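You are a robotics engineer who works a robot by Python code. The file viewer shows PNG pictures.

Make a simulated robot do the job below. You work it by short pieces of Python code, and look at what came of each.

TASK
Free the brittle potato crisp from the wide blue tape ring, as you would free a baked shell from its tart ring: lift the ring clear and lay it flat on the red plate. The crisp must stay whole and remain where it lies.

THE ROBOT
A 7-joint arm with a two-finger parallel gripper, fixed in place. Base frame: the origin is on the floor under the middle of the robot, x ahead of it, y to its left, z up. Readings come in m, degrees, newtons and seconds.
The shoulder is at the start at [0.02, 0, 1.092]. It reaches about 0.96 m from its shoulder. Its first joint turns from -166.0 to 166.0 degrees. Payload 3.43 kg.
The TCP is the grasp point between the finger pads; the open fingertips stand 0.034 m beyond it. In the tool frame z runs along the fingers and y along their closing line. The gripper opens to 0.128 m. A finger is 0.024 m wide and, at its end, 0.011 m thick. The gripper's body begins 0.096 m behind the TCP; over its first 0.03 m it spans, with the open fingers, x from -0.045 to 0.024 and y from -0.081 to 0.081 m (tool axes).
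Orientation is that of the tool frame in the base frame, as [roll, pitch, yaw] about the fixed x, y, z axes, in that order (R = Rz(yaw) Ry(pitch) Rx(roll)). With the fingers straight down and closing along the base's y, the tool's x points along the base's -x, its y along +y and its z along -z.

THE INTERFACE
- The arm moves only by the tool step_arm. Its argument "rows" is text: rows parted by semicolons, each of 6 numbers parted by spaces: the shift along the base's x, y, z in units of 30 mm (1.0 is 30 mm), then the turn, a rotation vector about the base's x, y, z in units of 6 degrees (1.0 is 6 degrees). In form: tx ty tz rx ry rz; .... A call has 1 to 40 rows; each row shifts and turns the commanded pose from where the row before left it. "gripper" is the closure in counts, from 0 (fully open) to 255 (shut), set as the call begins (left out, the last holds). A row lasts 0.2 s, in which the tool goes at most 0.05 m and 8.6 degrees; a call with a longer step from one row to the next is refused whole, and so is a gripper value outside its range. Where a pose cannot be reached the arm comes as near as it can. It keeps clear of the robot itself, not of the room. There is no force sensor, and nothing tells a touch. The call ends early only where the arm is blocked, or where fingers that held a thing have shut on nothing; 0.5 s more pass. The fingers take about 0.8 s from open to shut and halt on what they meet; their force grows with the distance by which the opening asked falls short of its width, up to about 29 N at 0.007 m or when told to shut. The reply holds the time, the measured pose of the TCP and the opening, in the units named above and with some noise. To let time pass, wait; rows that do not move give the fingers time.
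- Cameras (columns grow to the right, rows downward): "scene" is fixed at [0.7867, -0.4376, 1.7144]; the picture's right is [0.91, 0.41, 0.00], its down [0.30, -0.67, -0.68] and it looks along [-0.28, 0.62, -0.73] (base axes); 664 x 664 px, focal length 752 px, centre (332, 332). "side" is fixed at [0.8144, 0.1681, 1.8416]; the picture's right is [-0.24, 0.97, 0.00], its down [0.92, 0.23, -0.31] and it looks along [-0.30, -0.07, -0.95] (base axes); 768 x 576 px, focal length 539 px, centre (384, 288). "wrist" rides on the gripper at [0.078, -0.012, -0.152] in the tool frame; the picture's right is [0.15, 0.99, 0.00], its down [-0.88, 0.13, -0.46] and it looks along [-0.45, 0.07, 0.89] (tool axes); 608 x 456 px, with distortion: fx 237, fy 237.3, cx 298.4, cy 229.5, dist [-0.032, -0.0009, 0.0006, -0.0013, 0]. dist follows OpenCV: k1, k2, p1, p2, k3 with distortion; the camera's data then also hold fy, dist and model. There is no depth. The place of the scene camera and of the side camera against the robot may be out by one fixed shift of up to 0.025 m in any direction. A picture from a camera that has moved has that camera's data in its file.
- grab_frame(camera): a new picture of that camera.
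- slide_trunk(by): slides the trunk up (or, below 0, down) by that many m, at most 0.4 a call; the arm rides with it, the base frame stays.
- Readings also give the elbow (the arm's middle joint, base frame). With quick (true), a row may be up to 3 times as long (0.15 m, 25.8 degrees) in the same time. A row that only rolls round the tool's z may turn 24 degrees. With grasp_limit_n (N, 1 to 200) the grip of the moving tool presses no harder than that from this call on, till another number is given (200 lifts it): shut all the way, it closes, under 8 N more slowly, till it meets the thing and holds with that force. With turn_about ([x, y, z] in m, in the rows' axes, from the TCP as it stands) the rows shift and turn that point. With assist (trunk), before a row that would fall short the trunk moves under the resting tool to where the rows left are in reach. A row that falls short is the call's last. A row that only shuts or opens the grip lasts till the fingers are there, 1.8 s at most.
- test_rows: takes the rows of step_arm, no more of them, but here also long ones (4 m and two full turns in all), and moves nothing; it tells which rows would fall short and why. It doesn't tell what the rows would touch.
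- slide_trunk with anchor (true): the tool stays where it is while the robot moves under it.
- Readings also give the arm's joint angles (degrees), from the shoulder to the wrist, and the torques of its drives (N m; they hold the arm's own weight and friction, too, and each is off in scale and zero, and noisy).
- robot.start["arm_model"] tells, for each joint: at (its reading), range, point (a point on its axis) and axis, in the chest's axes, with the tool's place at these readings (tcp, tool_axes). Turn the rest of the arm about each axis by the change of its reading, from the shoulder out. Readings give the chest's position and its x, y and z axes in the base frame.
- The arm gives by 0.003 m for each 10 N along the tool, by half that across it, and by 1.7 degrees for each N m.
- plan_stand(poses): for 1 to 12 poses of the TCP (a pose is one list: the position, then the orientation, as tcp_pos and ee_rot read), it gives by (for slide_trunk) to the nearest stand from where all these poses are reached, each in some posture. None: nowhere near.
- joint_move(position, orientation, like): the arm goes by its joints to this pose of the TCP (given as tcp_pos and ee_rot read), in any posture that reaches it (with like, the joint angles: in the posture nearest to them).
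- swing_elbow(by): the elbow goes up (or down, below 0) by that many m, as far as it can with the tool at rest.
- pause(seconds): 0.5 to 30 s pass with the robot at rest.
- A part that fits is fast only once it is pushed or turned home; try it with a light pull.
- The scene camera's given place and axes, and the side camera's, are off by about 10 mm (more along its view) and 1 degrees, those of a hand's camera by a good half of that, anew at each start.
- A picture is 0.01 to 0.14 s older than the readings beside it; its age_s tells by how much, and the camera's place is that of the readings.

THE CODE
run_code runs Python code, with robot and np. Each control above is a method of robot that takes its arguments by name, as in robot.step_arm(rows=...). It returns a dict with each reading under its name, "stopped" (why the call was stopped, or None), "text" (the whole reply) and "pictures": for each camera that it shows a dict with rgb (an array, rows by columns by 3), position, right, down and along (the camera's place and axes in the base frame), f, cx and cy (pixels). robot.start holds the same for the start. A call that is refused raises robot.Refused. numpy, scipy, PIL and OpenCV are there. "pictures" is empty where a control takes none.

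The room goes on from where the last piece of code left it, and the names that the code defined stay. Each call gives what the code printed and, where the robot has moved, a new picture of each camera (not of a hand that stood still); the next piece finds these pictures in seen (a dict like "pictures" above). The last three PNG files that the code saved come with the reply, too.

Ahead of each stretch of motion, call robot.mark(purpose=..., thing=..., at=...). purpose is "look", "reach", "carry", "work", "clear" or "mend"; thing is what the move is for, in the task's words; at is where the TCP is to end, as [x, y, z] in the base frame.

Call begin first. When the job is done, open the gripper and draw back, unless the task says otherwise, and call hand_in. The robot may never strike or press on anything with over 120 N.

Request:
begin()

```text
The code runs in /workdir/runs/start0.
t: 0.0
tcp_pos: [0.4017, -0.174, 1.207]
ee_rot: [-179.9, 0.0, -180.0]
grip_width: 0.128
joint angles: [6.4, 5.5, -19.7, 89.1, 1.8, 85.7, -26.1]
joint torques: [0.09, -8.26, -0.21, -7.43, -0.03, 0.08, -0.09]
elbow: [0.0826, -0.0202, 1.4489]
trunk travel left (down, up): [-0.156, 0.168]
chest position: [-0.0005, -0.0011, 1.0922]
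chest axes: [[1.0, 0.0, 0.0], [0.0, 1.0, 0.0], [0.0, 0.0, 1.0]]
at 0 s; pictures: scene, wrist, side
```

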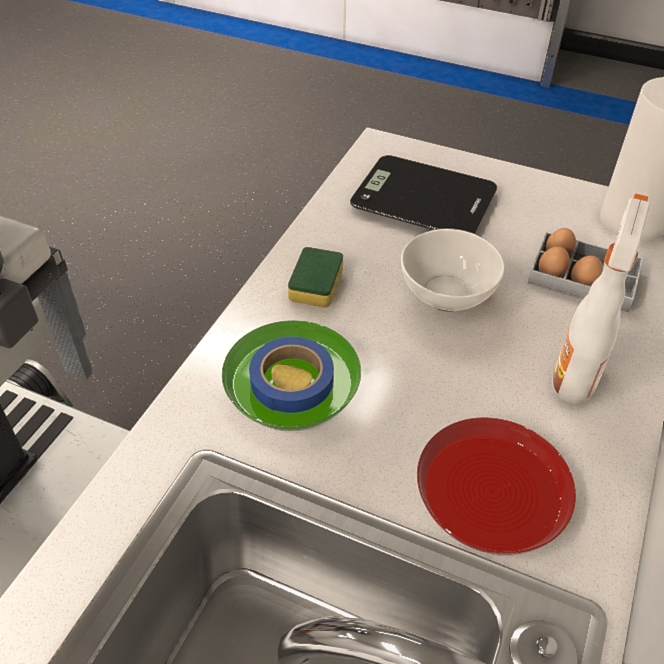

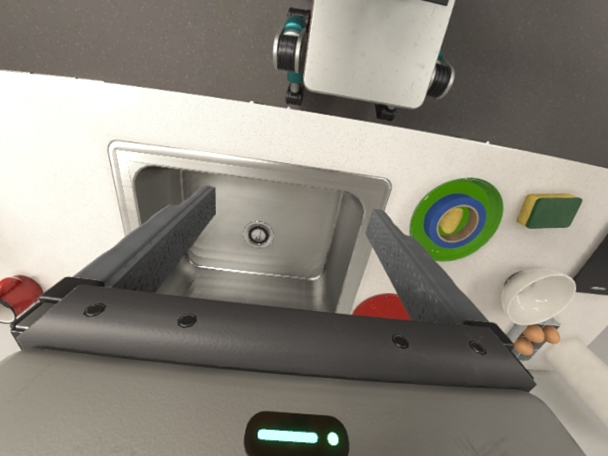

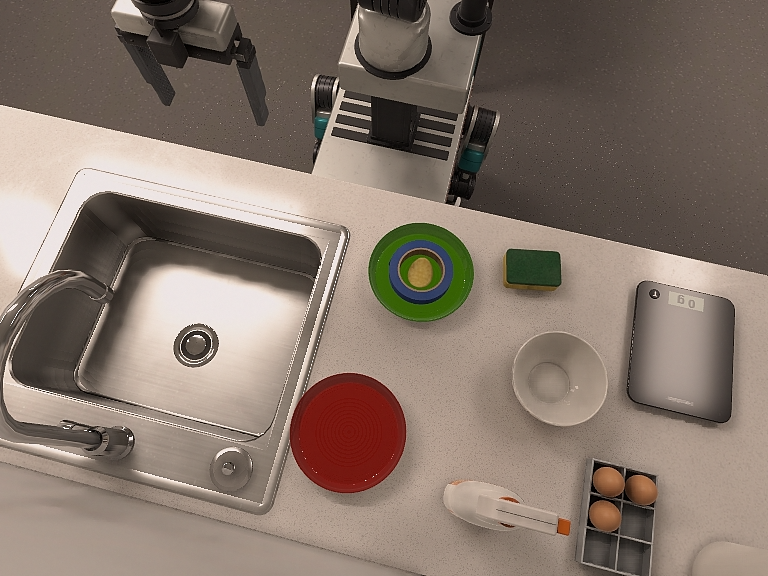

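```python
from PIL import Image
import cv2
S=robot.start
print(S.keys())
for k,p in S['pictures'].items():
    print(k,{a:(b if a!='rgb' else b.shape) for a,b in p.items()})
print(S['arm_model'])
def crop(p,box,s,name):
    im=Image.fromarray(p['rgb']).crop(box)
    im=im.resize((im.width*s,im.height*s),Image.BICUBIC); im.save(name)
P=S['pictures']
crop(P['scene'],(210,300,380,440),6,'a.png')
crop(P['side'],(360,210,490,330),8,'b.png')
crop(P['wrist'],(400,165,520,275),8,'c.png')
```

```text
dict_keys(['stopped', 'text', 't', 'tcp_pos', 'ee_rot', 'grip_width', 'joint angles', 'joint torques', 'elbow', 'trunk travel left (down, up)', 'chest position', 'chest axes', 'pictures', 'arm_model'])
scene {'position': array([ 0.7867, -0.4376,  1.7144]), 'right': array([0.9114, 0.4116, 0.    ]), 'down': array([ 0.3022, -0.6691, -0.679 ]), 'along': array([-0.2795,  0.6188, -0.7341]), 'f': 752.4, 'cx': 332.0, 'cy': 332.0, 'age_s': 0.112, 'rgb': (664, 664, 3)}
wrist {'position': array([ 0.3248, -0.1859,  1.3606]), 'right': array([-0.1481,  0.989 , -0.0013]), 'down': array([0.8796, 0.1323, 0.457 ]), 'along': array([ 0.4521,  0.0665, -0.8895]), 'f': 237.0, 'cx': 298.4, 'cy': 229.5, 'fy': 237.3, 'dist': array([-0.032 , -0.0009,  0.0006, -0.0013,  0.    ]), 'model': 'radial', 'age_s': 0.043, 'rgb': (456, 608, 3)}
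side {'position': array([0.8144, 0.1681, 1.8416]), 'right': array([-0.2398,  0.9708,  0.    ]), 'down': array([ 0.9237,  0.2282, -0.3076]), 'along': array([-0.2986, -0.0738, -0.9515]), 'f': 539.2, 'cx': 384.0, 'cy': 288.0, 'age_s': 0.063, 'rgb': (576, 768, 3)}
{'at': [6.35, 5.45, -19.7, 89.14, 1.79, 85.68, -26.09], 'range': [[-164.0, 164.0], [-84.0, 118.0], [-147.0, 147.0], [2.0, 147.0], [-164.0, 164.0], [-115.0, 115.0], [-172.0, 172.0]], 'point': [[0.02, 0.0, -0.15], [0.02, 0.0, 0.0], [0.0302, -0.0011, 0.1075], [0.0862, -0.0196, 0.3552], [0.1894, -0.0689, 0.3827], [0.4025, -0.1733, 0.365], [0.4025, -0.1734, 0.295]], 'axis': [[0.0, 0.0, -1.0], [0.1107, 0.9939, 0.0], [0.0944, -0.0105, 0.9955], [0.4377, 0.8985, -0.032], [0.8955, -0.4389, -0.0745], [0.44, 0.898, -0.0009], [0.0004, -0.0012, -1.0]], 'slides': [False, False, False, False, False, False, False], 'tcp': [0.4026, -0.1736, 0.114], 'tool_axes': [[-1.0, 0.0002, -0.0004], [0.0002, 1.0, -0.0012], [0.0004, -0.0012, -1.0]]}
at 0 s; pictures: a.png, b.png, c.png
```

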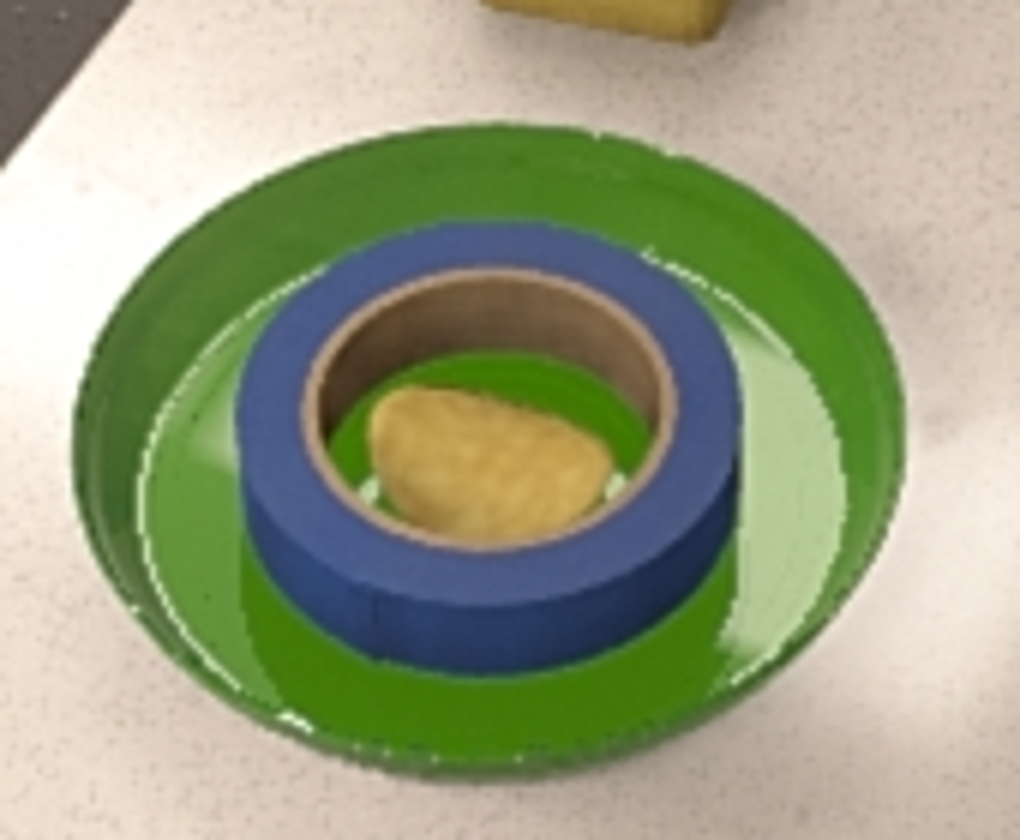

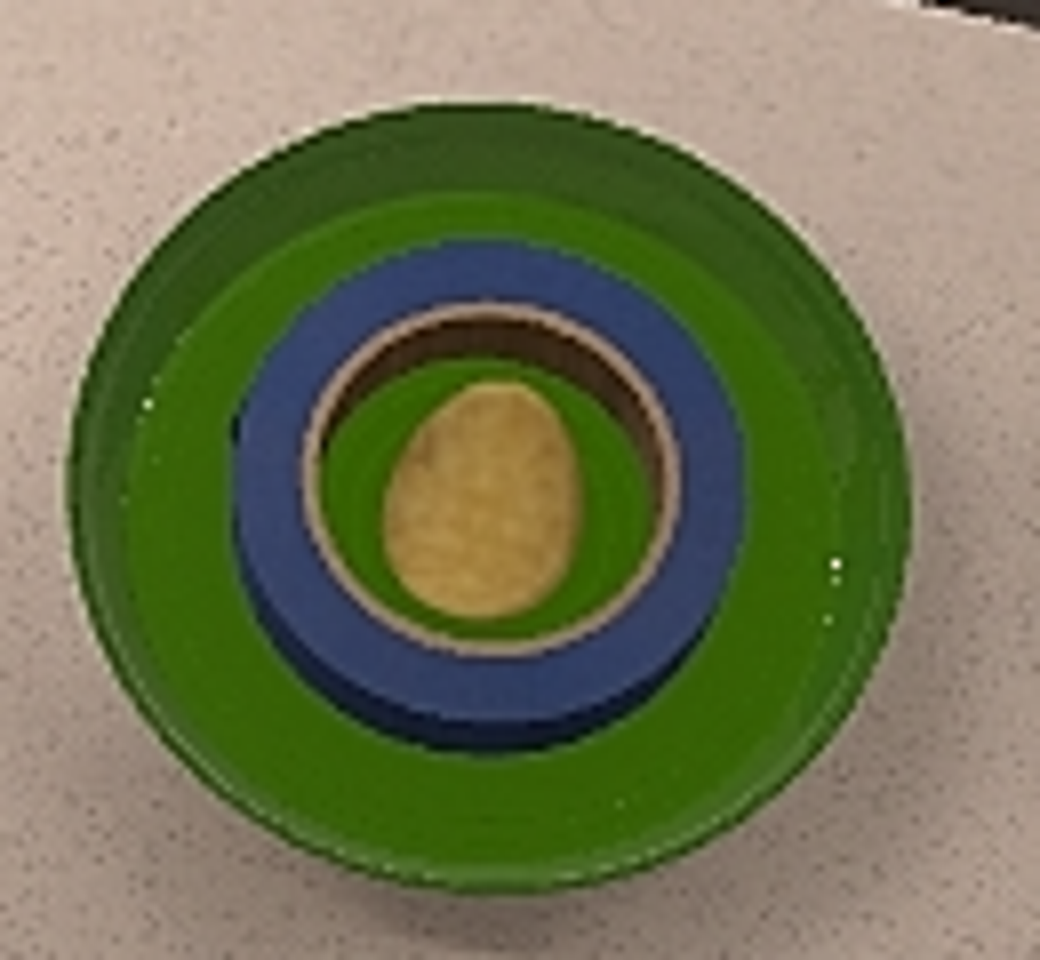

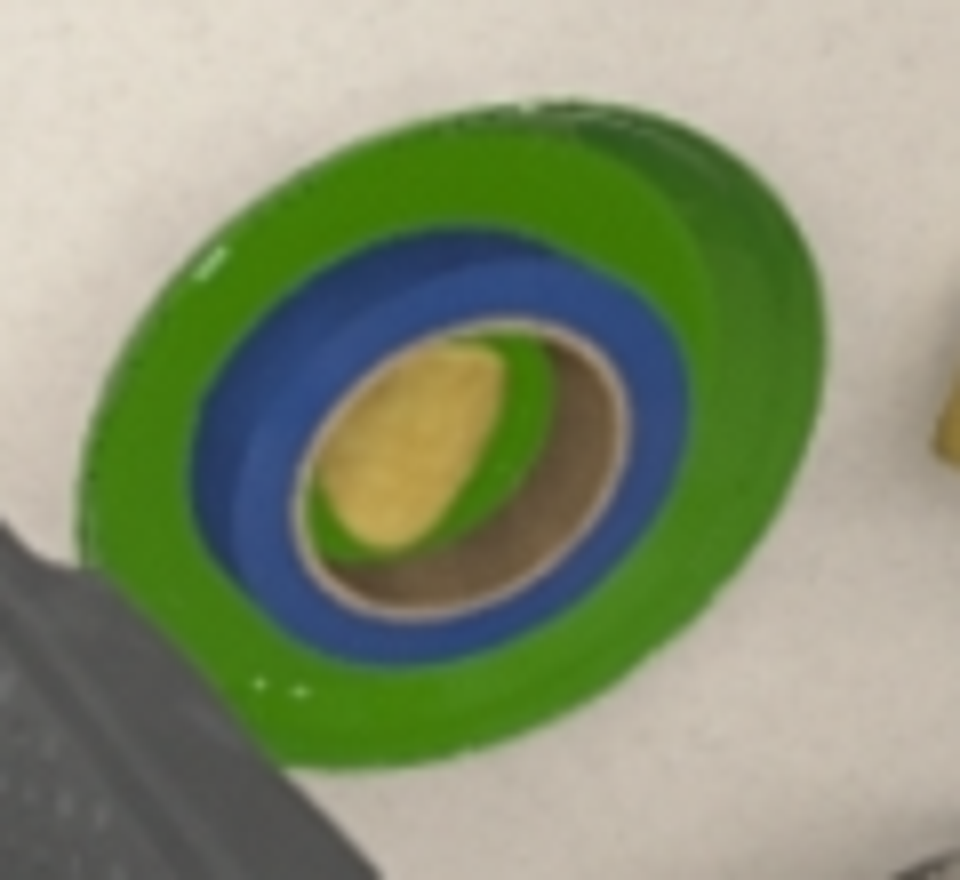

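```python
def ray(p,u,v):
    if 'dist' in p:
        K=np.array([[p['f'],0,p['cx']],[0,p['fy'],p['cy']],[0,0,1]])
        x,y=cv2.undistortPoints(np.array([[[u,v]]],float),K,np.array(p['dist']))[0,0]
    else: x,y=(u-p['cx'])/p['f'],(v-p['cy'])/p['f']
    d=p['along']+x*p['right']+y*p['down']; return np.array(p['position']),d/np.linalg.norm(d)
def proj(p,X):
    X=np.atleast_2d(X)-p['position']; z=X@p['along']; x=X@p['right']/z; y=X@p['down']/z
    if 'dist' in p:
        k1,k2,p1,p2,k3=p['dist']; r2=x*x+y*y; g=1+k1*r2+k2*r2**2+k3*r2**3
        x,y=x*g+2*p1*x*y+p2*(r2+2*x*x),y*g+p1*(r2+2*y*y)+2*p2*x*y
    return np.c_[p['cx']+p['f']*x,p['cy']+p.get('fy',p['f'])*y]
def tri(rs):
    A=sum(np.eye(3)-np.outer(d,d) for o,d in rs); b=sum((np.eye(3)-np.outer(d,d))@o for o,d in rs)
    X=np.linalg.solve(A,b); return X.round(4),[round(np.linalg.norm(np.cross(X-o,d)),4) for o,d in rs]
def onz(p,u,v,z):
    o,d=ray(p,u,v); return o+d*(z-o[2])/d[2]
a=ray(P['scene'],210+490/6,300+409/6);b=ray(P['side'],360+491/8,210+478/8);c=ray(P['wrist'],400+461/8,165+467/8)
print(tri([a,b]),tri([a,c]),tri([b,c]),tri([a,b,c]))
X=tri([a,b,c])[0];z=X[2]
print(np.linalg.norm(onz(P['side'],360+237/8,270,z)-onz(P['side'],360+746/8,270,z)))
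print(np.linalg.norm(onz(P['scene'],210+238/6,369,z)-onz(P['scene'],210+742/6,369,z)))
print(tri([ray(P['scene'],496.5,484),ray(P['side'],348,432)]))
crop(P['scene'],(0,200,130,400),5,'a.png')
crop(P['side'],(100,0,290,140),6,'b.png')
crop(P['scene'],(400,400,600,570),5,'c.png')
```

```text
(array([0.4643, 0.1536, 0.9096]), [np.float64(0.0065), np.float64(0.0065)]) (array([0.4715, 0.1357, 0.9525]), [np.float64(0.0099), np.float64(0.0099)]) (array([0.4796, 0.1565, 0.9395]), [np.float64(0.0032), np.float64(0.0032)]) (array([0.4741, 0.1505, 0.9349]), [np.float64(0.0144), np.float64(0.0072), np.float64(0.01)])
0.11366733781138168
0.1133933613222512
(array([0.7753, 0.0975, 0.9012]), [np.float64(0.0065), np.float64(0.0065)])
at 0 s; pictures: a.png, b.png, c.png
```

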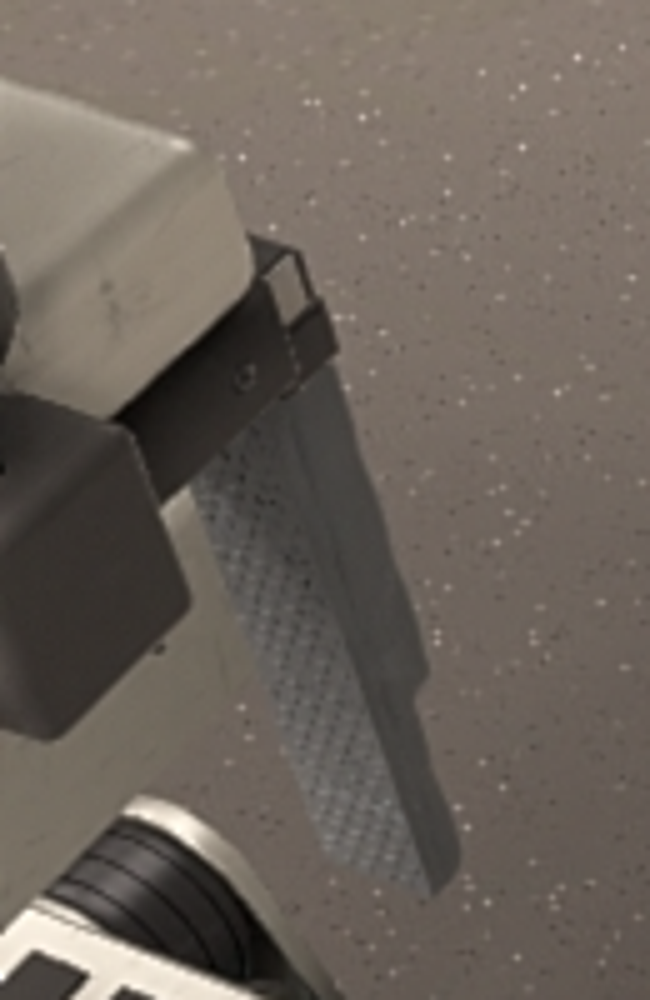

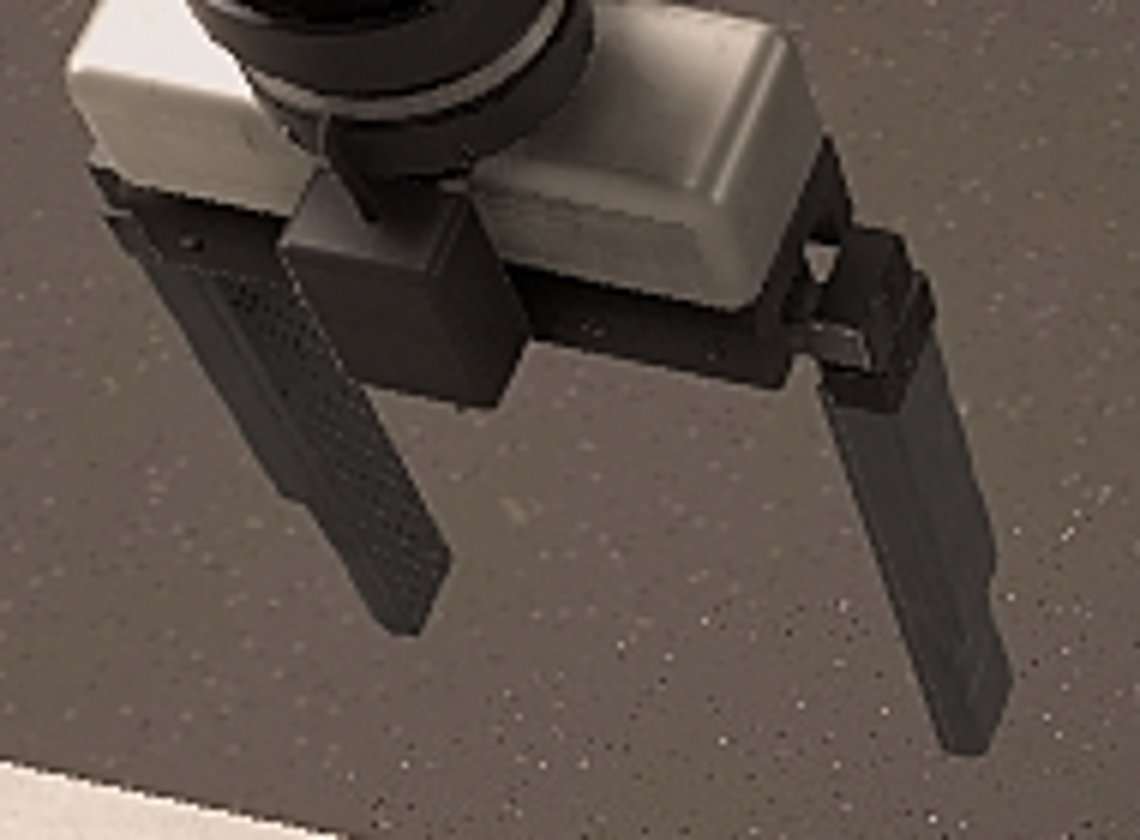

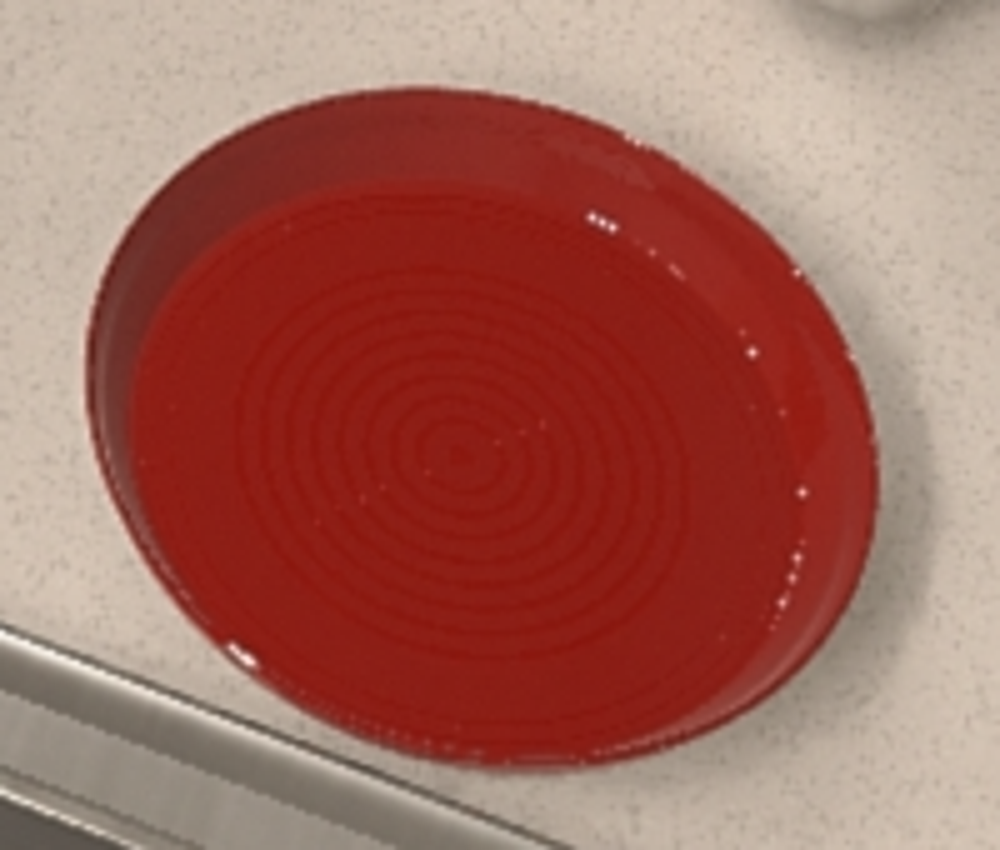

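```python
from scipy.spatial.transform import Rotation as Ro
p0=np.array(S['tcp_pos'])
for t in (0,15,20,25):
    pts=[p0,[0.46,0.15,1.05],[0.46,0.15,0.94],[0.46,0.15,1.02],[0.775,0.1,1.02],[0.775,0.1,0.93]]
    d=np.diff(np.array(pts),axis=0)/0.03
    rows=';'.join('%f %f %f 0 %f 0'%(*x,-t/6 if i==0 else 0) for i,x in enumerate(d))
    print(t,robot.test_rows(rows=rows)['text'])
tip=lambda sx,sy: p0+[sx*0.012,sy*0.064,-0.034]
for k in P: print(k,[proj(P[k],tip(sx,sy)).round(1) for sy in(-1,1) for sx in (-1,1)])
crop(P['wrist'],(150,160,450,290),4,'a.png')
```

```text
0 would fall short: row 4, 5 (row 4: the arm is stretched; short by 0.075 m and 0.0 degrees; no clear posture reaches the last pose from here; it does with the tool turned by [0.0, -30.0, 0.0] degrees about the base axes; with assist the robot looks for a place from which the rows are in reach)
15 would fall short: row 4 (row 4: the arm is stretched; short by 0.005 m and 0.0 degrees; another posture of the arm reaches the last pose; with assist the robot looks for a place from which the rows are in reach)
20 every row is in reach
25 every row is in reach
scene [array([[ -1. , 467.8]]), array([[ 21.8, 478. ]]), array([[ 91.8, 362.1]]), array([[112.9, 370.1]])]
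wrist [array([[223.8, 185.9]]), array([[223.5, 212.7]]), array([[375.4, 207.7]]), array([[367.6, 232.3]])]
side [array([[185.2,  98.1]]), array([[179.4, 111.6]]), array([[268.3, 115.9]]), array([[263.2, 129.7]])]
at 0 s; pictures: scene, wrist, side, a.png
```

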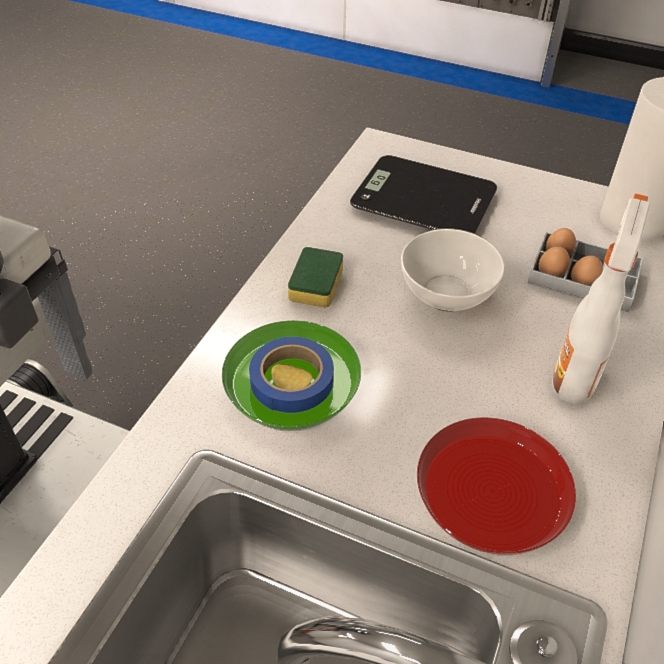

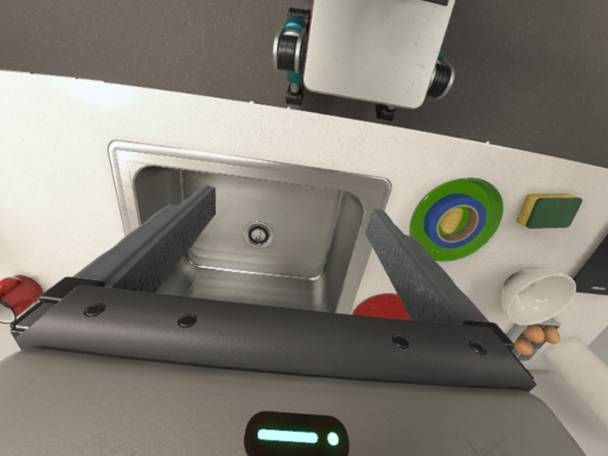

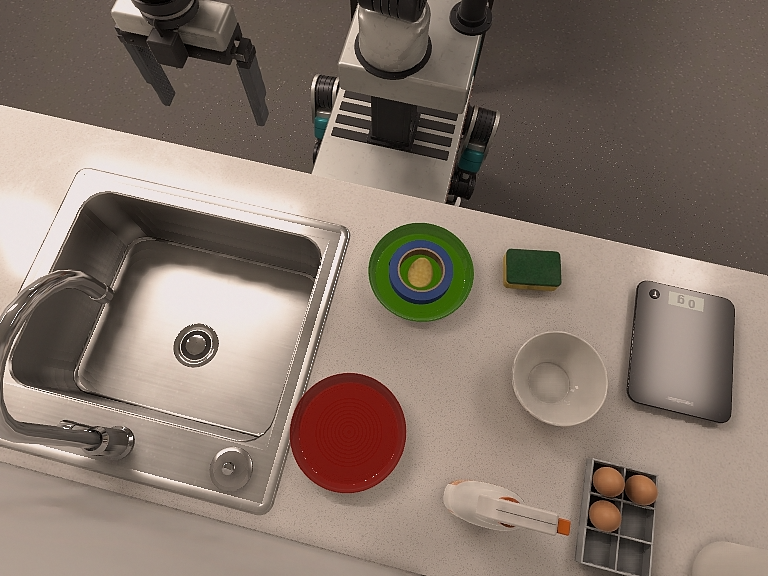

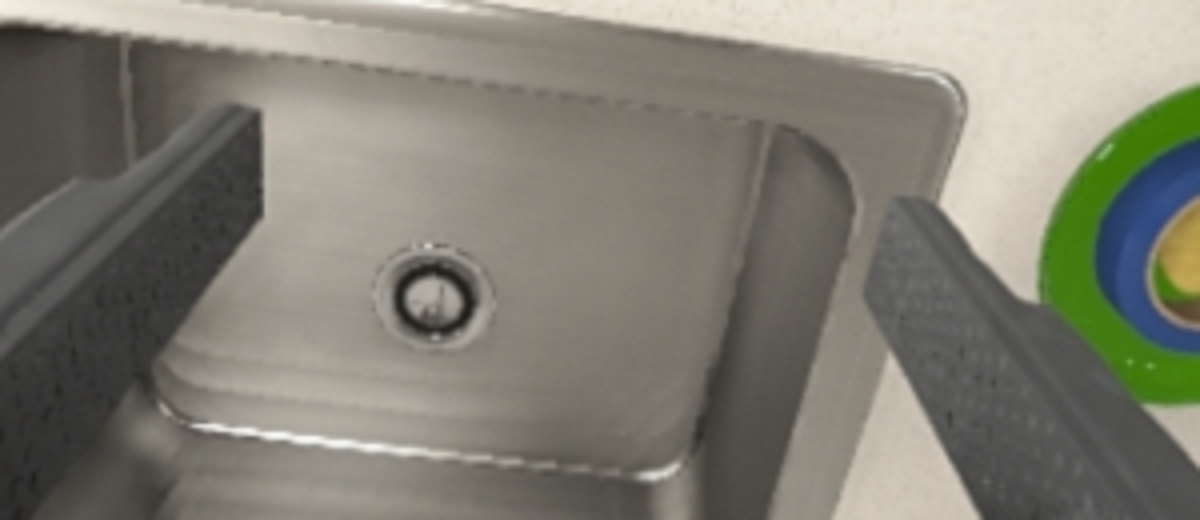

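```python
from scipy.optimize import least_squares
from scipy.ndimage import map_coordinates, gaussian_filter1d
def avg(cam,n=6):
    fr=[robot.grab_frame(camera=cam) for i in range(n)]
    ps=[f['pictures'][cam] for f in fr]
    q=dict(ps[0]); q['flt']=np.mean([p['rgb'].astype(float) for p in ps],0); q['rgb']=q['flt'].round().astype(np.uint8)
    for k in('position','right','down','along'): q[k]=np.mean([p[k] for p in ps],0)
    return q
V={k+'0':avg(k) for k in P}
def ell_edges(p,e,w=2.0,n=90):
    # e: cv2 ellipse in continuous px
    for it in range(2):
        (cx,cy),(A,B),an=e; an=np.radians(an); R=np.array([[np.cos(an),-np.sin(an)],[np.sin(an),np.cos(an)]])
        t=np.linspace(0,2*np.pi,n,endpoint=False)
        q=np.c_[A/2*np.cos(t),B/2*np.sin(t)]@R.T+[cx,cy]; N=np.c_[B*np.cos(t),A*np.sin(t)]@R.T; N/=np.linalg.norm(N,axis=1)[:,None]
        pts=snap(p,q,N,w); e=cv2.fitEllipse(pts.astype(np.float32))
    return pts,e
def snap(p,q,N,w,fn=None):
    s=np.arange(-w-1.5,w+1.51,0.1); out=[]
    for a,b in zip(q,N):
        xy=a+s[:,None]*b-0.5
        pr=np.stack([map_coordinates(p['flt'][...,c],[xy[:,1],xy[:,0]],order=1) for c in range(3)],1)
        g=gaussian_filter1d(pr,5,axis=0,order=1)
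        g=g@CH[0] if CH[0] is not None else np.linalg.norm(g,axis=1)
        g[np.abs(s)>w]=-1e9; out.append(a+s[g.argmax()]*b)
    return np.array(out)
CH=[None]
def blob(p,kind,at):
    f=p['flt']; r,g,b=f[...,0],f[...,1],f[...,2]
    m={'blue':(b>r+15)&(b>g+5),'green':(g>r+8)&(g>b+15),'red':(r>1.8*g)&(r>50)}[kind].astype(np.uint8)
    cs,h=cv2.findContours(m,cv2.RETR_CCOMP,cv2.CHAIN_APPROX_NONE)
    cs=[c for c in cs if cv2.pointPolygonTest(c,at,False)>0 and len(c)>40]
    return sorted(cs,key=cv2.contourArea)
def core(p,at):
    c=blob(p,'blue',at)[0]; CH[0]=np.array([-1,-.3,.5]); return ell_edges(p,cv2.fitEllipse((c+0.5).astype(np.float32)))
def rim(p,kind,at):
    c=blob(p,kind,at)[-1]; CH[0]=np.array([.3,.6,.3]); return ell_edges(p,cv2.fitEllipse((cv2.convexHull(c)+0.5).astype(np.float32)))
E={}
for v,at in (('scene0',(291,368)),('side0',(421,270)),('wrist0',(457,223))):
    E[v,'core'],e=core(V[v],at); print(v,e)
    E[v,'grim'],e=rim(V[v],'green',at); print(e)
for v,at in (('scene0',(496,484)),('side0',(348,432))):
    E[v,'rrim'],e=rim(V[v],'red',at); print(e)
crop(V['scene0'],(270,140,664,330),4,'a.png')
crop(V['side0'],(480,230,768,576),4,'b.png')
crop(V['wrist0'],(480,170,608,380),6,'c.png')
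```

```text
scene0 ((291.5295715332031, 368.1732177734375), (47.19839096069336, 62.575157165527344), 87.28905487060547)
((291.5468444824219, 375.0086669921875), (109.49920654296875, 138.4915771484375), 87.10221099853516)
side0 ((421.3510437011719, 269.919921875), (44.267452239990234, 47.41341018676758), 100.50423431396484)
((421.1449279785156, 272.43646240234375), (98.93730926513672, 105.69471740722656), 101.05784606933594)
wrist0 ((457.6929931640625, 223.75119018554688), (33.5033073425293, 46.07525634765625), 55.2203483581543)
((456.2774963378906, 219.1453399658203), (75.1198959350586, 100.47441101074219), 57.44855499267578)
((496.2180480957031, 486.0653991699219), (131.9401397705078, 162.57667541503906), 113.00147247314453)
((348.0358581542969, 433.13818359375), (116.24860382080078, 120.62080383300781), 16.214855194091797)
at 0 s; pictures: a.png, b.png, c.png
```

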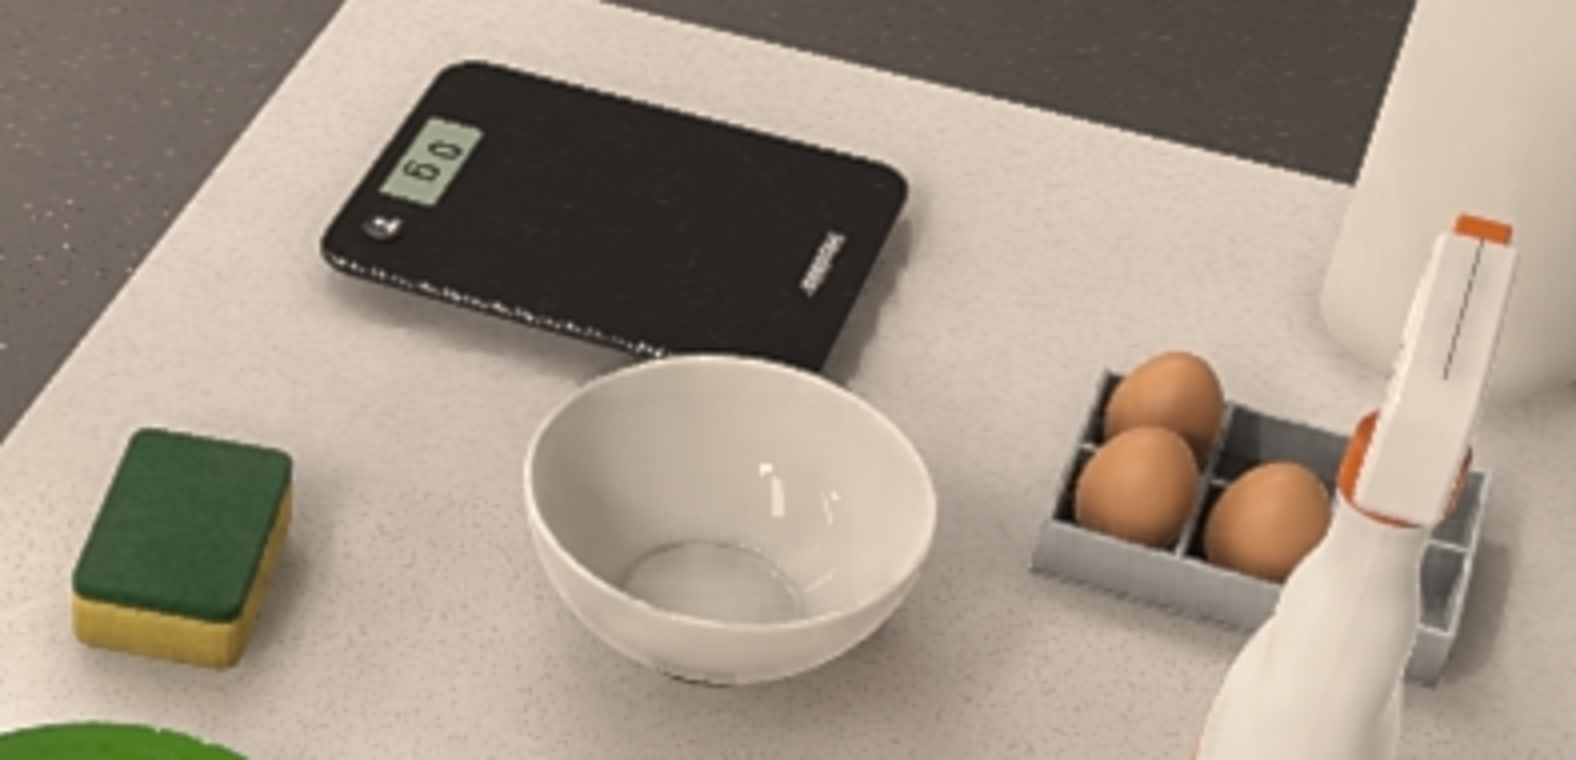

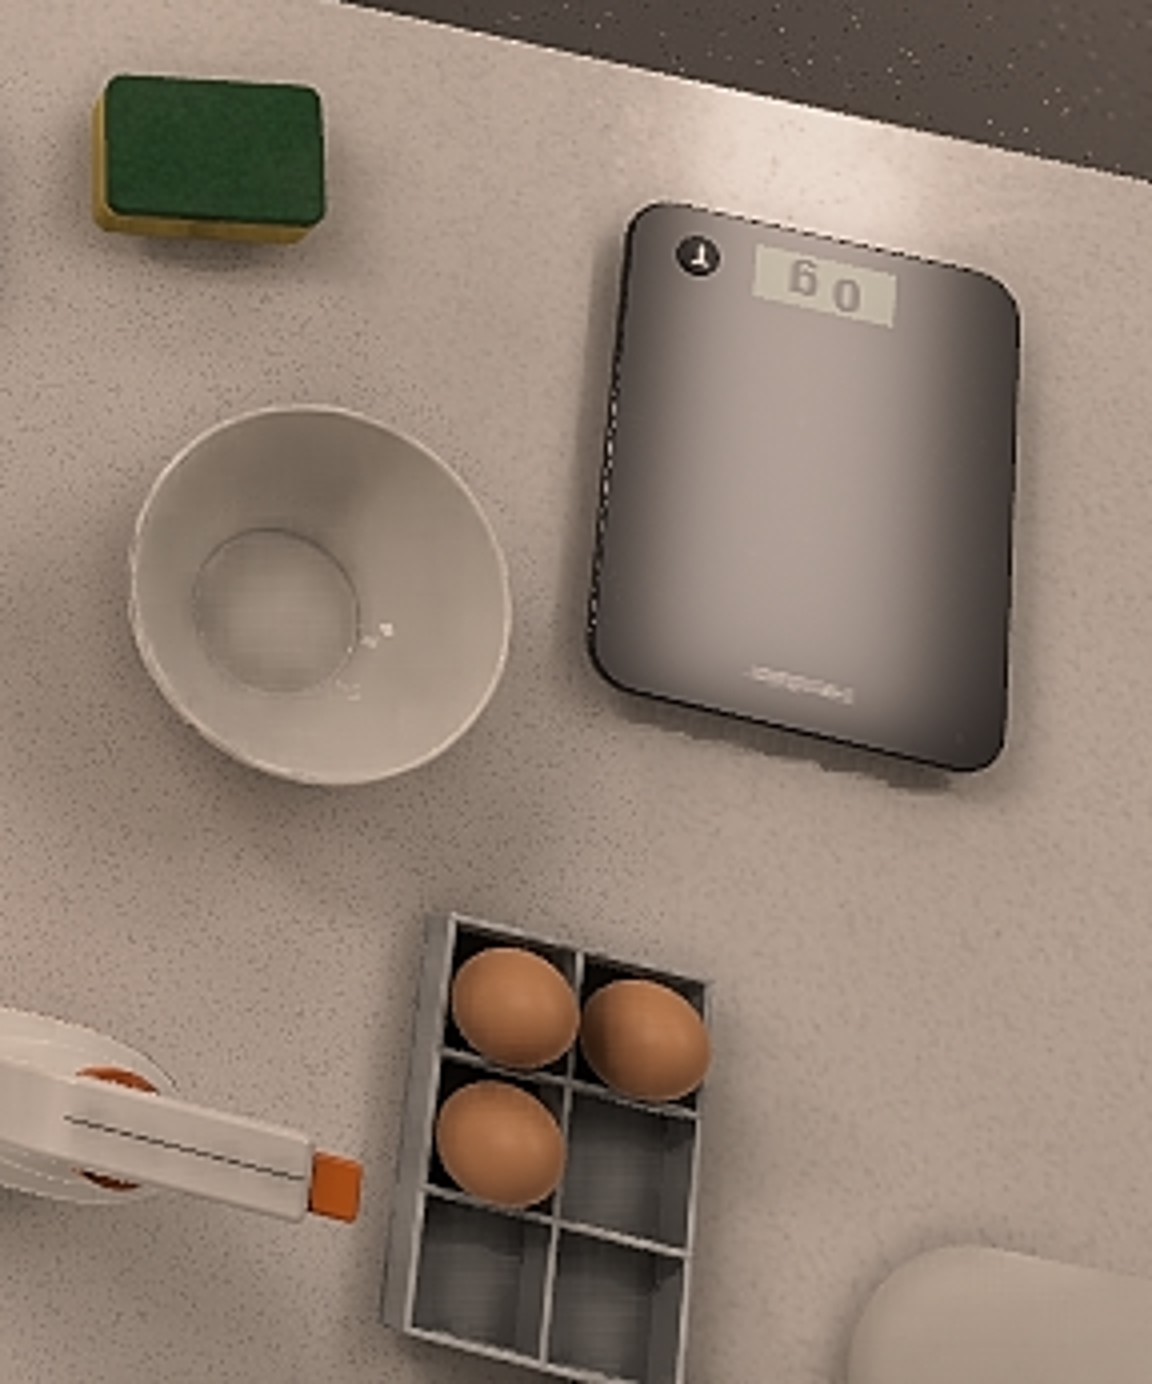

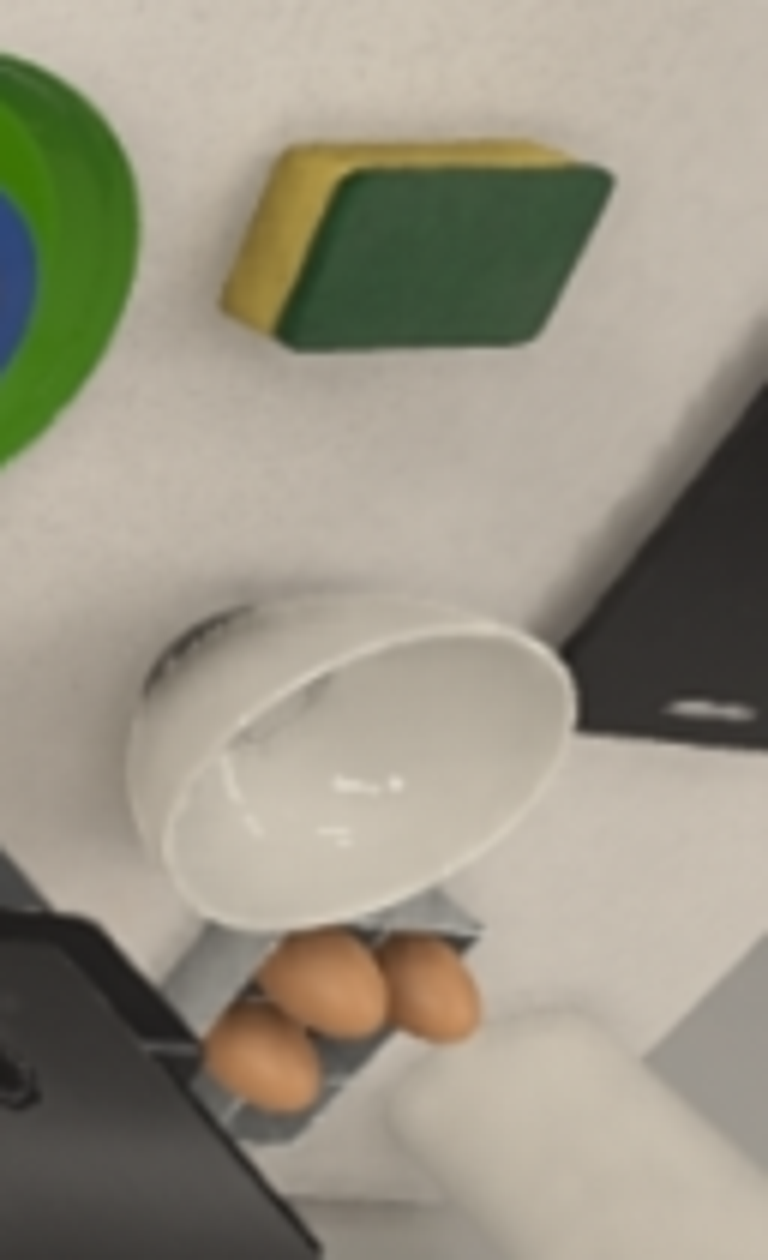

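```python
def pose(r): return np.array(r['tcp_pos']),Ro.from_euler('xyz',r['ee_rot'],degrees=True).as_matrix()
def meanpose(n=6):
    rs=[robot.grab_frame(camera='wrist') for i in range(n)]
    if 'tcp_pos' not in rs[0]: return None
    return np.mean([r['tcp_pos'] for r in rs],0),Ro.from_euler('xyz',[r['ee_rot'] for r in rs],degrees=True).mean().as_matrix()
mp=meanpose(); print(mp)
T={'0':mp or pose(S)}
A_=lambda u,v:(270+u/4,140+v/4); B_=lambda u,v:(480+u/4,230+v/4); C_=lambda u,v:(480+u/6,170+v/6)
PT={'logo':{'scene0':A_(822,264),'side0':B_(800,684),'wrist0':C_(710,710)},
'btn':{'scene0':A_(383,225),'side0':B_(699,256)},
'lcd':{'scene0':A_(484,129),'side0':B_(893,328)},
'eb1':{'scene0':A_(1106,371),'side0':B_(710,982),'wrist0':C_(482,930)},
'eb2':{'scene0':A_(1054,520),'side0':B_(453,916)},
'eb3':{'scene0':A_(1452,632),'side0':B_(408,1331)},
'sp':{'scene0':A_(183,516),'side0':B_(216,147),'wrist0':C_(452,260)},
'noz':{'scene0':A_(1485,219),'side0':B_(360,1191)},
'drain':{'side0':(196,345),'wrist0':(150+434/4,160+297/4)}}
FT=[('scene0',(1,1),(322/5,200+858/5)),('scene0',(-1,1),(430/5,200+898/5)),
('side0',(1,-1),(100+454/6,558/6)),('side0',(-1,-1),(100+418/6,635/6)),('side0',(-1,1),(100+944/6,752/6)),
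('wrist0',(1,-1),(215.5,187.3)),('wrist0',(-1,-1),(215.8,214)),('wrist0',(1,1),(373,209.2)),('wrist0',(-1,1),(366,233.3))]
CI={'core':[.48,.16,.93,.042],'grim':[.48,.16,.92,.095],'rrim':[.78,.11,.92,.1]}
def cam(v,x):
    p=dict(V[v]); R=np.c_[p['right'],p['down'],p['along']]
    if v.startswith('wrist'):
        p['position']=p['position']+R@x[12:15]; R=R@Ro.from_rotvec(x[15:18]).as_matrix()
    else:
        i=0 if v.startswith('scene') else 6
        p['position']=p['position']+R@x[i:i+3]+x[18:21]; R=R@Ro.from_rotvec(x[i+3:i+6]).as_matrix()
    p['right'],p['down'],p['along']=R.T; return p
def rays(p,uv):
    uv=np.array(uv,float).reshape(-1,2)
    K=np.array([[p['f'],0,p['cx']],[0,p.get('fy',p['f']),p['cy']],[0,0,1]])
    xy=cv2.undistortPoints(uv[:,None],K,np.array(p.get('dist',np.zeros(5))))[:,0]
    return p['along']+xy[:,:1]*p['right']+xy[:,1:]*p['down']
def cres(p,uv,c):
    d=rays(p,uv); X=p['position']+d*((c[2]-p['position'][2])/d[:,2:]); e=X[:,:2]-c[:2]; r=np.linalg.norm(e,axis=1)
    Y=X.copy(); Y[:,:2]=c[:2]+e*(c[3]/r)[:,None]
    return np.linalg.norm(proj(p,Y)-proj(p,X),axis=1)*np.sign(r-c[3])
def BA():
    ck=list(CI); pk=list(PT)
    x0=np.r_[np.zeros(21),np.ravel([CI[k] for k in ck]),np.ravel([tri([ray(V[v],*u) for v,u in PT[k].items()])[0] for k in pk])]
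    sg=np.array(([.01,.01,.016]+[.012]*3)*2+[.004,.004,.006]+[.007]*3+[.01]*3)
    def f(x,show=False):
        cs={v:cam(v,x) for v in V}; r=[x[:21]/sg]; C=dict(zip(ck,x[21:21+4*len(ck)].reshape(-1,4))); Q=dict(zip(pk,x[21+4*len(ck):].reshape(-1,3)))
        for (v,k),uv in E.items():
            e=cres(cs[v],uv,C[k]); r.append(e/1.0)
            if show: print(v,k,e.mean().round(2),e.std().round(2))
        for k in pk:
            for v,u in PT[k].items():
                e=proj(cs[v],Q[k])[0]-u; r.append(e/0.7)
                if show and abs(e).max()>1: print(v,k,e.round(1))
        for v,(sx,sy),u in FT:
            n=v[-1]; p,R=T[n]; e=proj(cs[v],p+R@[sx*.012,sy*GW.get(n,.128)/2,.034])[0]-u; r.append(e/0.7)
            if show and abs(e).max()>1: print(v,sx,sy,e.round(1))
        return np.concatenate(r)
    s=least_squares(f,x0,loss='soft_l1',x_scale=0.01); f(s.x,True)
    sd=np.sqrt(np.diag(np.linalg.inv(s.jac.T@s.jac)))
    print(s.x[:21].round(4))
    for i,k in enumerate(ck): CI[k]=s.x[21+4*i:25+4*i]; print(k,CI[k].round(4),sd[21+4*i:25+4*i].round(4))
    print({k:q.round(3).tolist() for k,q in zip(pk,s.x[21+4*len(ck):].reshape(-1,3))})
    return s.x
GW={}
x=BA()
```

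```text
None
scene0 core -0.11 0.2
scene0 grim 0.21 0.8
side0 core 0.01 0.11
side0 grim -0.01 0.16
wrist0 core 0.11 0.16
wrist0 grim -0.16 0.68
scene0 rrim -0.09 0.39
side0 rrim 0.1 0.14
wrist0 -1 1 [-0.6  1.1]
[ 0.0017 -0.0108  0.0236 -0.0048  0.0145 -0.002  -0.0053  0.0032  0.0227
  0.0069  0.0024  0.0075  0.0078 -0.0012  0.0072  0.0025 -0.0176 -0.0012
  0.0002  0.0051 -0.0052]
core [0.4809 0.1549 0.9337 0.0411] [0.0018 0.0035 0.0037 0.0004]
grim [0.4808 0.1549 0.9261 0.0924] [0.0019 0.0035 0.0038 0.001 ]
rrim [0.7737 0.0994 0.9313 0.0921] [0.0042 0.0031 0.0034 0.001 ]
{'logo': [0.6, 0.617, 0.912], 'btn': [0.423, 0.562, 0.913], 'lcd': [0.436, 0.648, 0.911], 'eb1': [0.726, 0.587, 0.92], 'eb2': [0.726, 0.484, 0.927], 'eb3': [0.875, 0.484, 0.928], 'sp': [0.428, 0.346, 0.93], 'noz': [0.827, 0.38, 1.17], 'drain': [0.673, -0.259, 0.737]}
at 0 s; pictures: none, as the robot has not moved
```

```python
def fmt(D,W=None):
    W=np.zeros_like(D) if W is None else W
    return ';'.join(' '.join('%.4f'%a for a in np.r_[d/0.03,w/6]) for d,w in zip(D,W))
def ease(n):
    t=np.linspace(0,1,n+1); return (1-np.cos(np.pi*t))/2
def bez(cp,s):
    cp=[np.array(c,float)[None] for c in cp]; s=s[:,None]
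    while len(cp)>1: cp=[a*(1-s)+b*s for a,b in zip(cp,cp[1:])]
    return cp[0]
TILT=22
hov=np.array([0.472,0.155,1.012])
s=ease(14); path=bez([p0,[0.47,0.155,1.17],hov],s)
W=np.outer(np.diff(s),[0,-TILT,0])
rows=fmt(np.diff(path,axis=0),W)
print(np.linalg.norm(np.diff(path,axis=0),axis=1).max(), robot.test_rows(rows=rows)['text'])
robot.mark(purpose='reach',thing='blue tape ring',at=hov.tolist())
r=robot.step_arm(rows=rows,gripper=0); print(r['text'])
T['1']=pose(r)
for k in P: V[k+'1']=avg(k)
crop(V['scene1'],(190,220,380,440),5,'a.png')
crop(V['side1'],(340,170,510,330),6,'b.png')
crop(V['wrist1'],(140,60,460,320),4,'c.png')
```

```text
0.050273698179767366 every row is in reach
Traceback (most recent call last):
  File "code6", line 18, in <module>
    r=robot.step_arm(rows=rows,gripper=0); print(r['text'])
Refused: row 5 steps farther than a row can; nothing moved
at 0 s; pictures: scene, wrist, side
```

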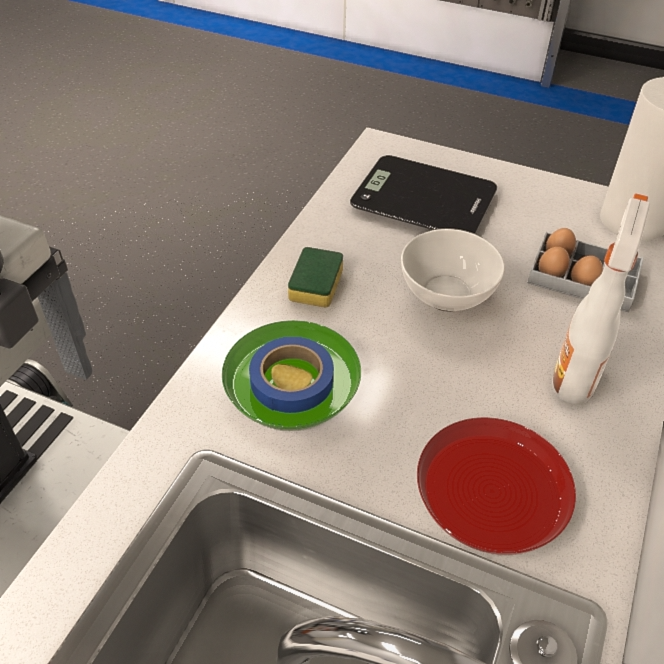

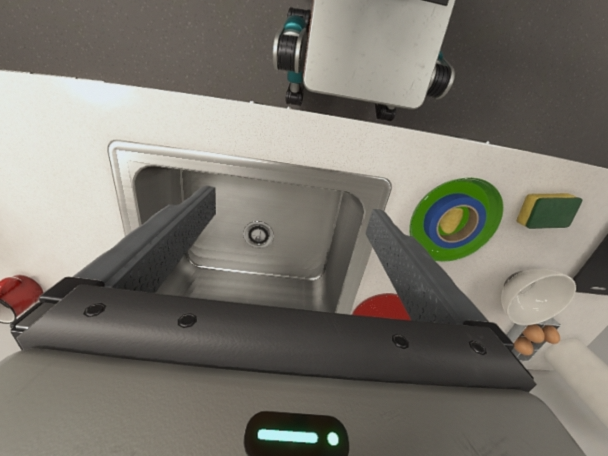

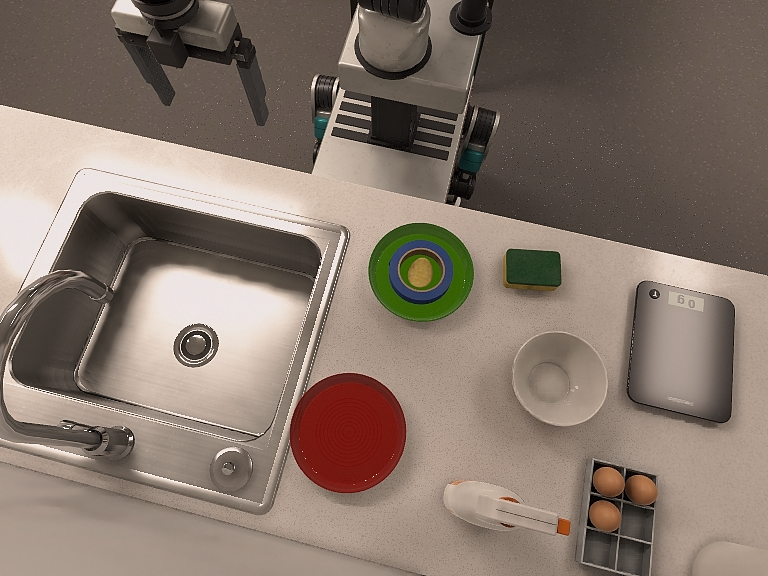

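```python
s=ease(16); path=bez([p0,[0.47,0.155,1.17],hov],s)
rows=fmt(np.diff(path,axis=0),np.outer(np.diff(s),[0,-TILT,0]))
robot.mark(purpose='reach',thing='blue tape ring',at=hov.tolist())
r=robot.step_arm(rows=rows,gripper=0); print(r['text'])
T['1']=pose(r)
for k in P: V[k+'1']=avg(k)
crop(V['scene1'],(190,220,380,440),5,'a.png')
crop(V['side1'],(340,170,510,330),6,'b.png')
crop(V['wrist1'],(140,60,460,320),4,'c.png')
```

```text
t: 3.6
tcp_pos: [0.472, 0.1571, 1.0122]
ee_rot: [180.0, 21.8, 179.9]
grip_width: 0.128
joint angles: [-21.7, 10.2, 2.0, 119.3, -17.3, 31.6, 36.9]
joint torques: [-0.24, -9.04, 0.0, -6.69, -0.36, -0.61, 0.03]
elbow: [0.111, 0.0378, 1.441]
joints allow a turn about the tool's z of: [200.0, -220.0]
trunk travel left (down, up): [-0.156, 0.168]
chest position: [-0.0005, -0.0011, 1.0922]
chest axes: [[1.0, 0.0, 0.0], [0.0, 1.0, 0.0], [0.0, 0.0, 1.0]]
at 4 s; pictures: scene, wrist, side, a.png, b.png, c.png
```

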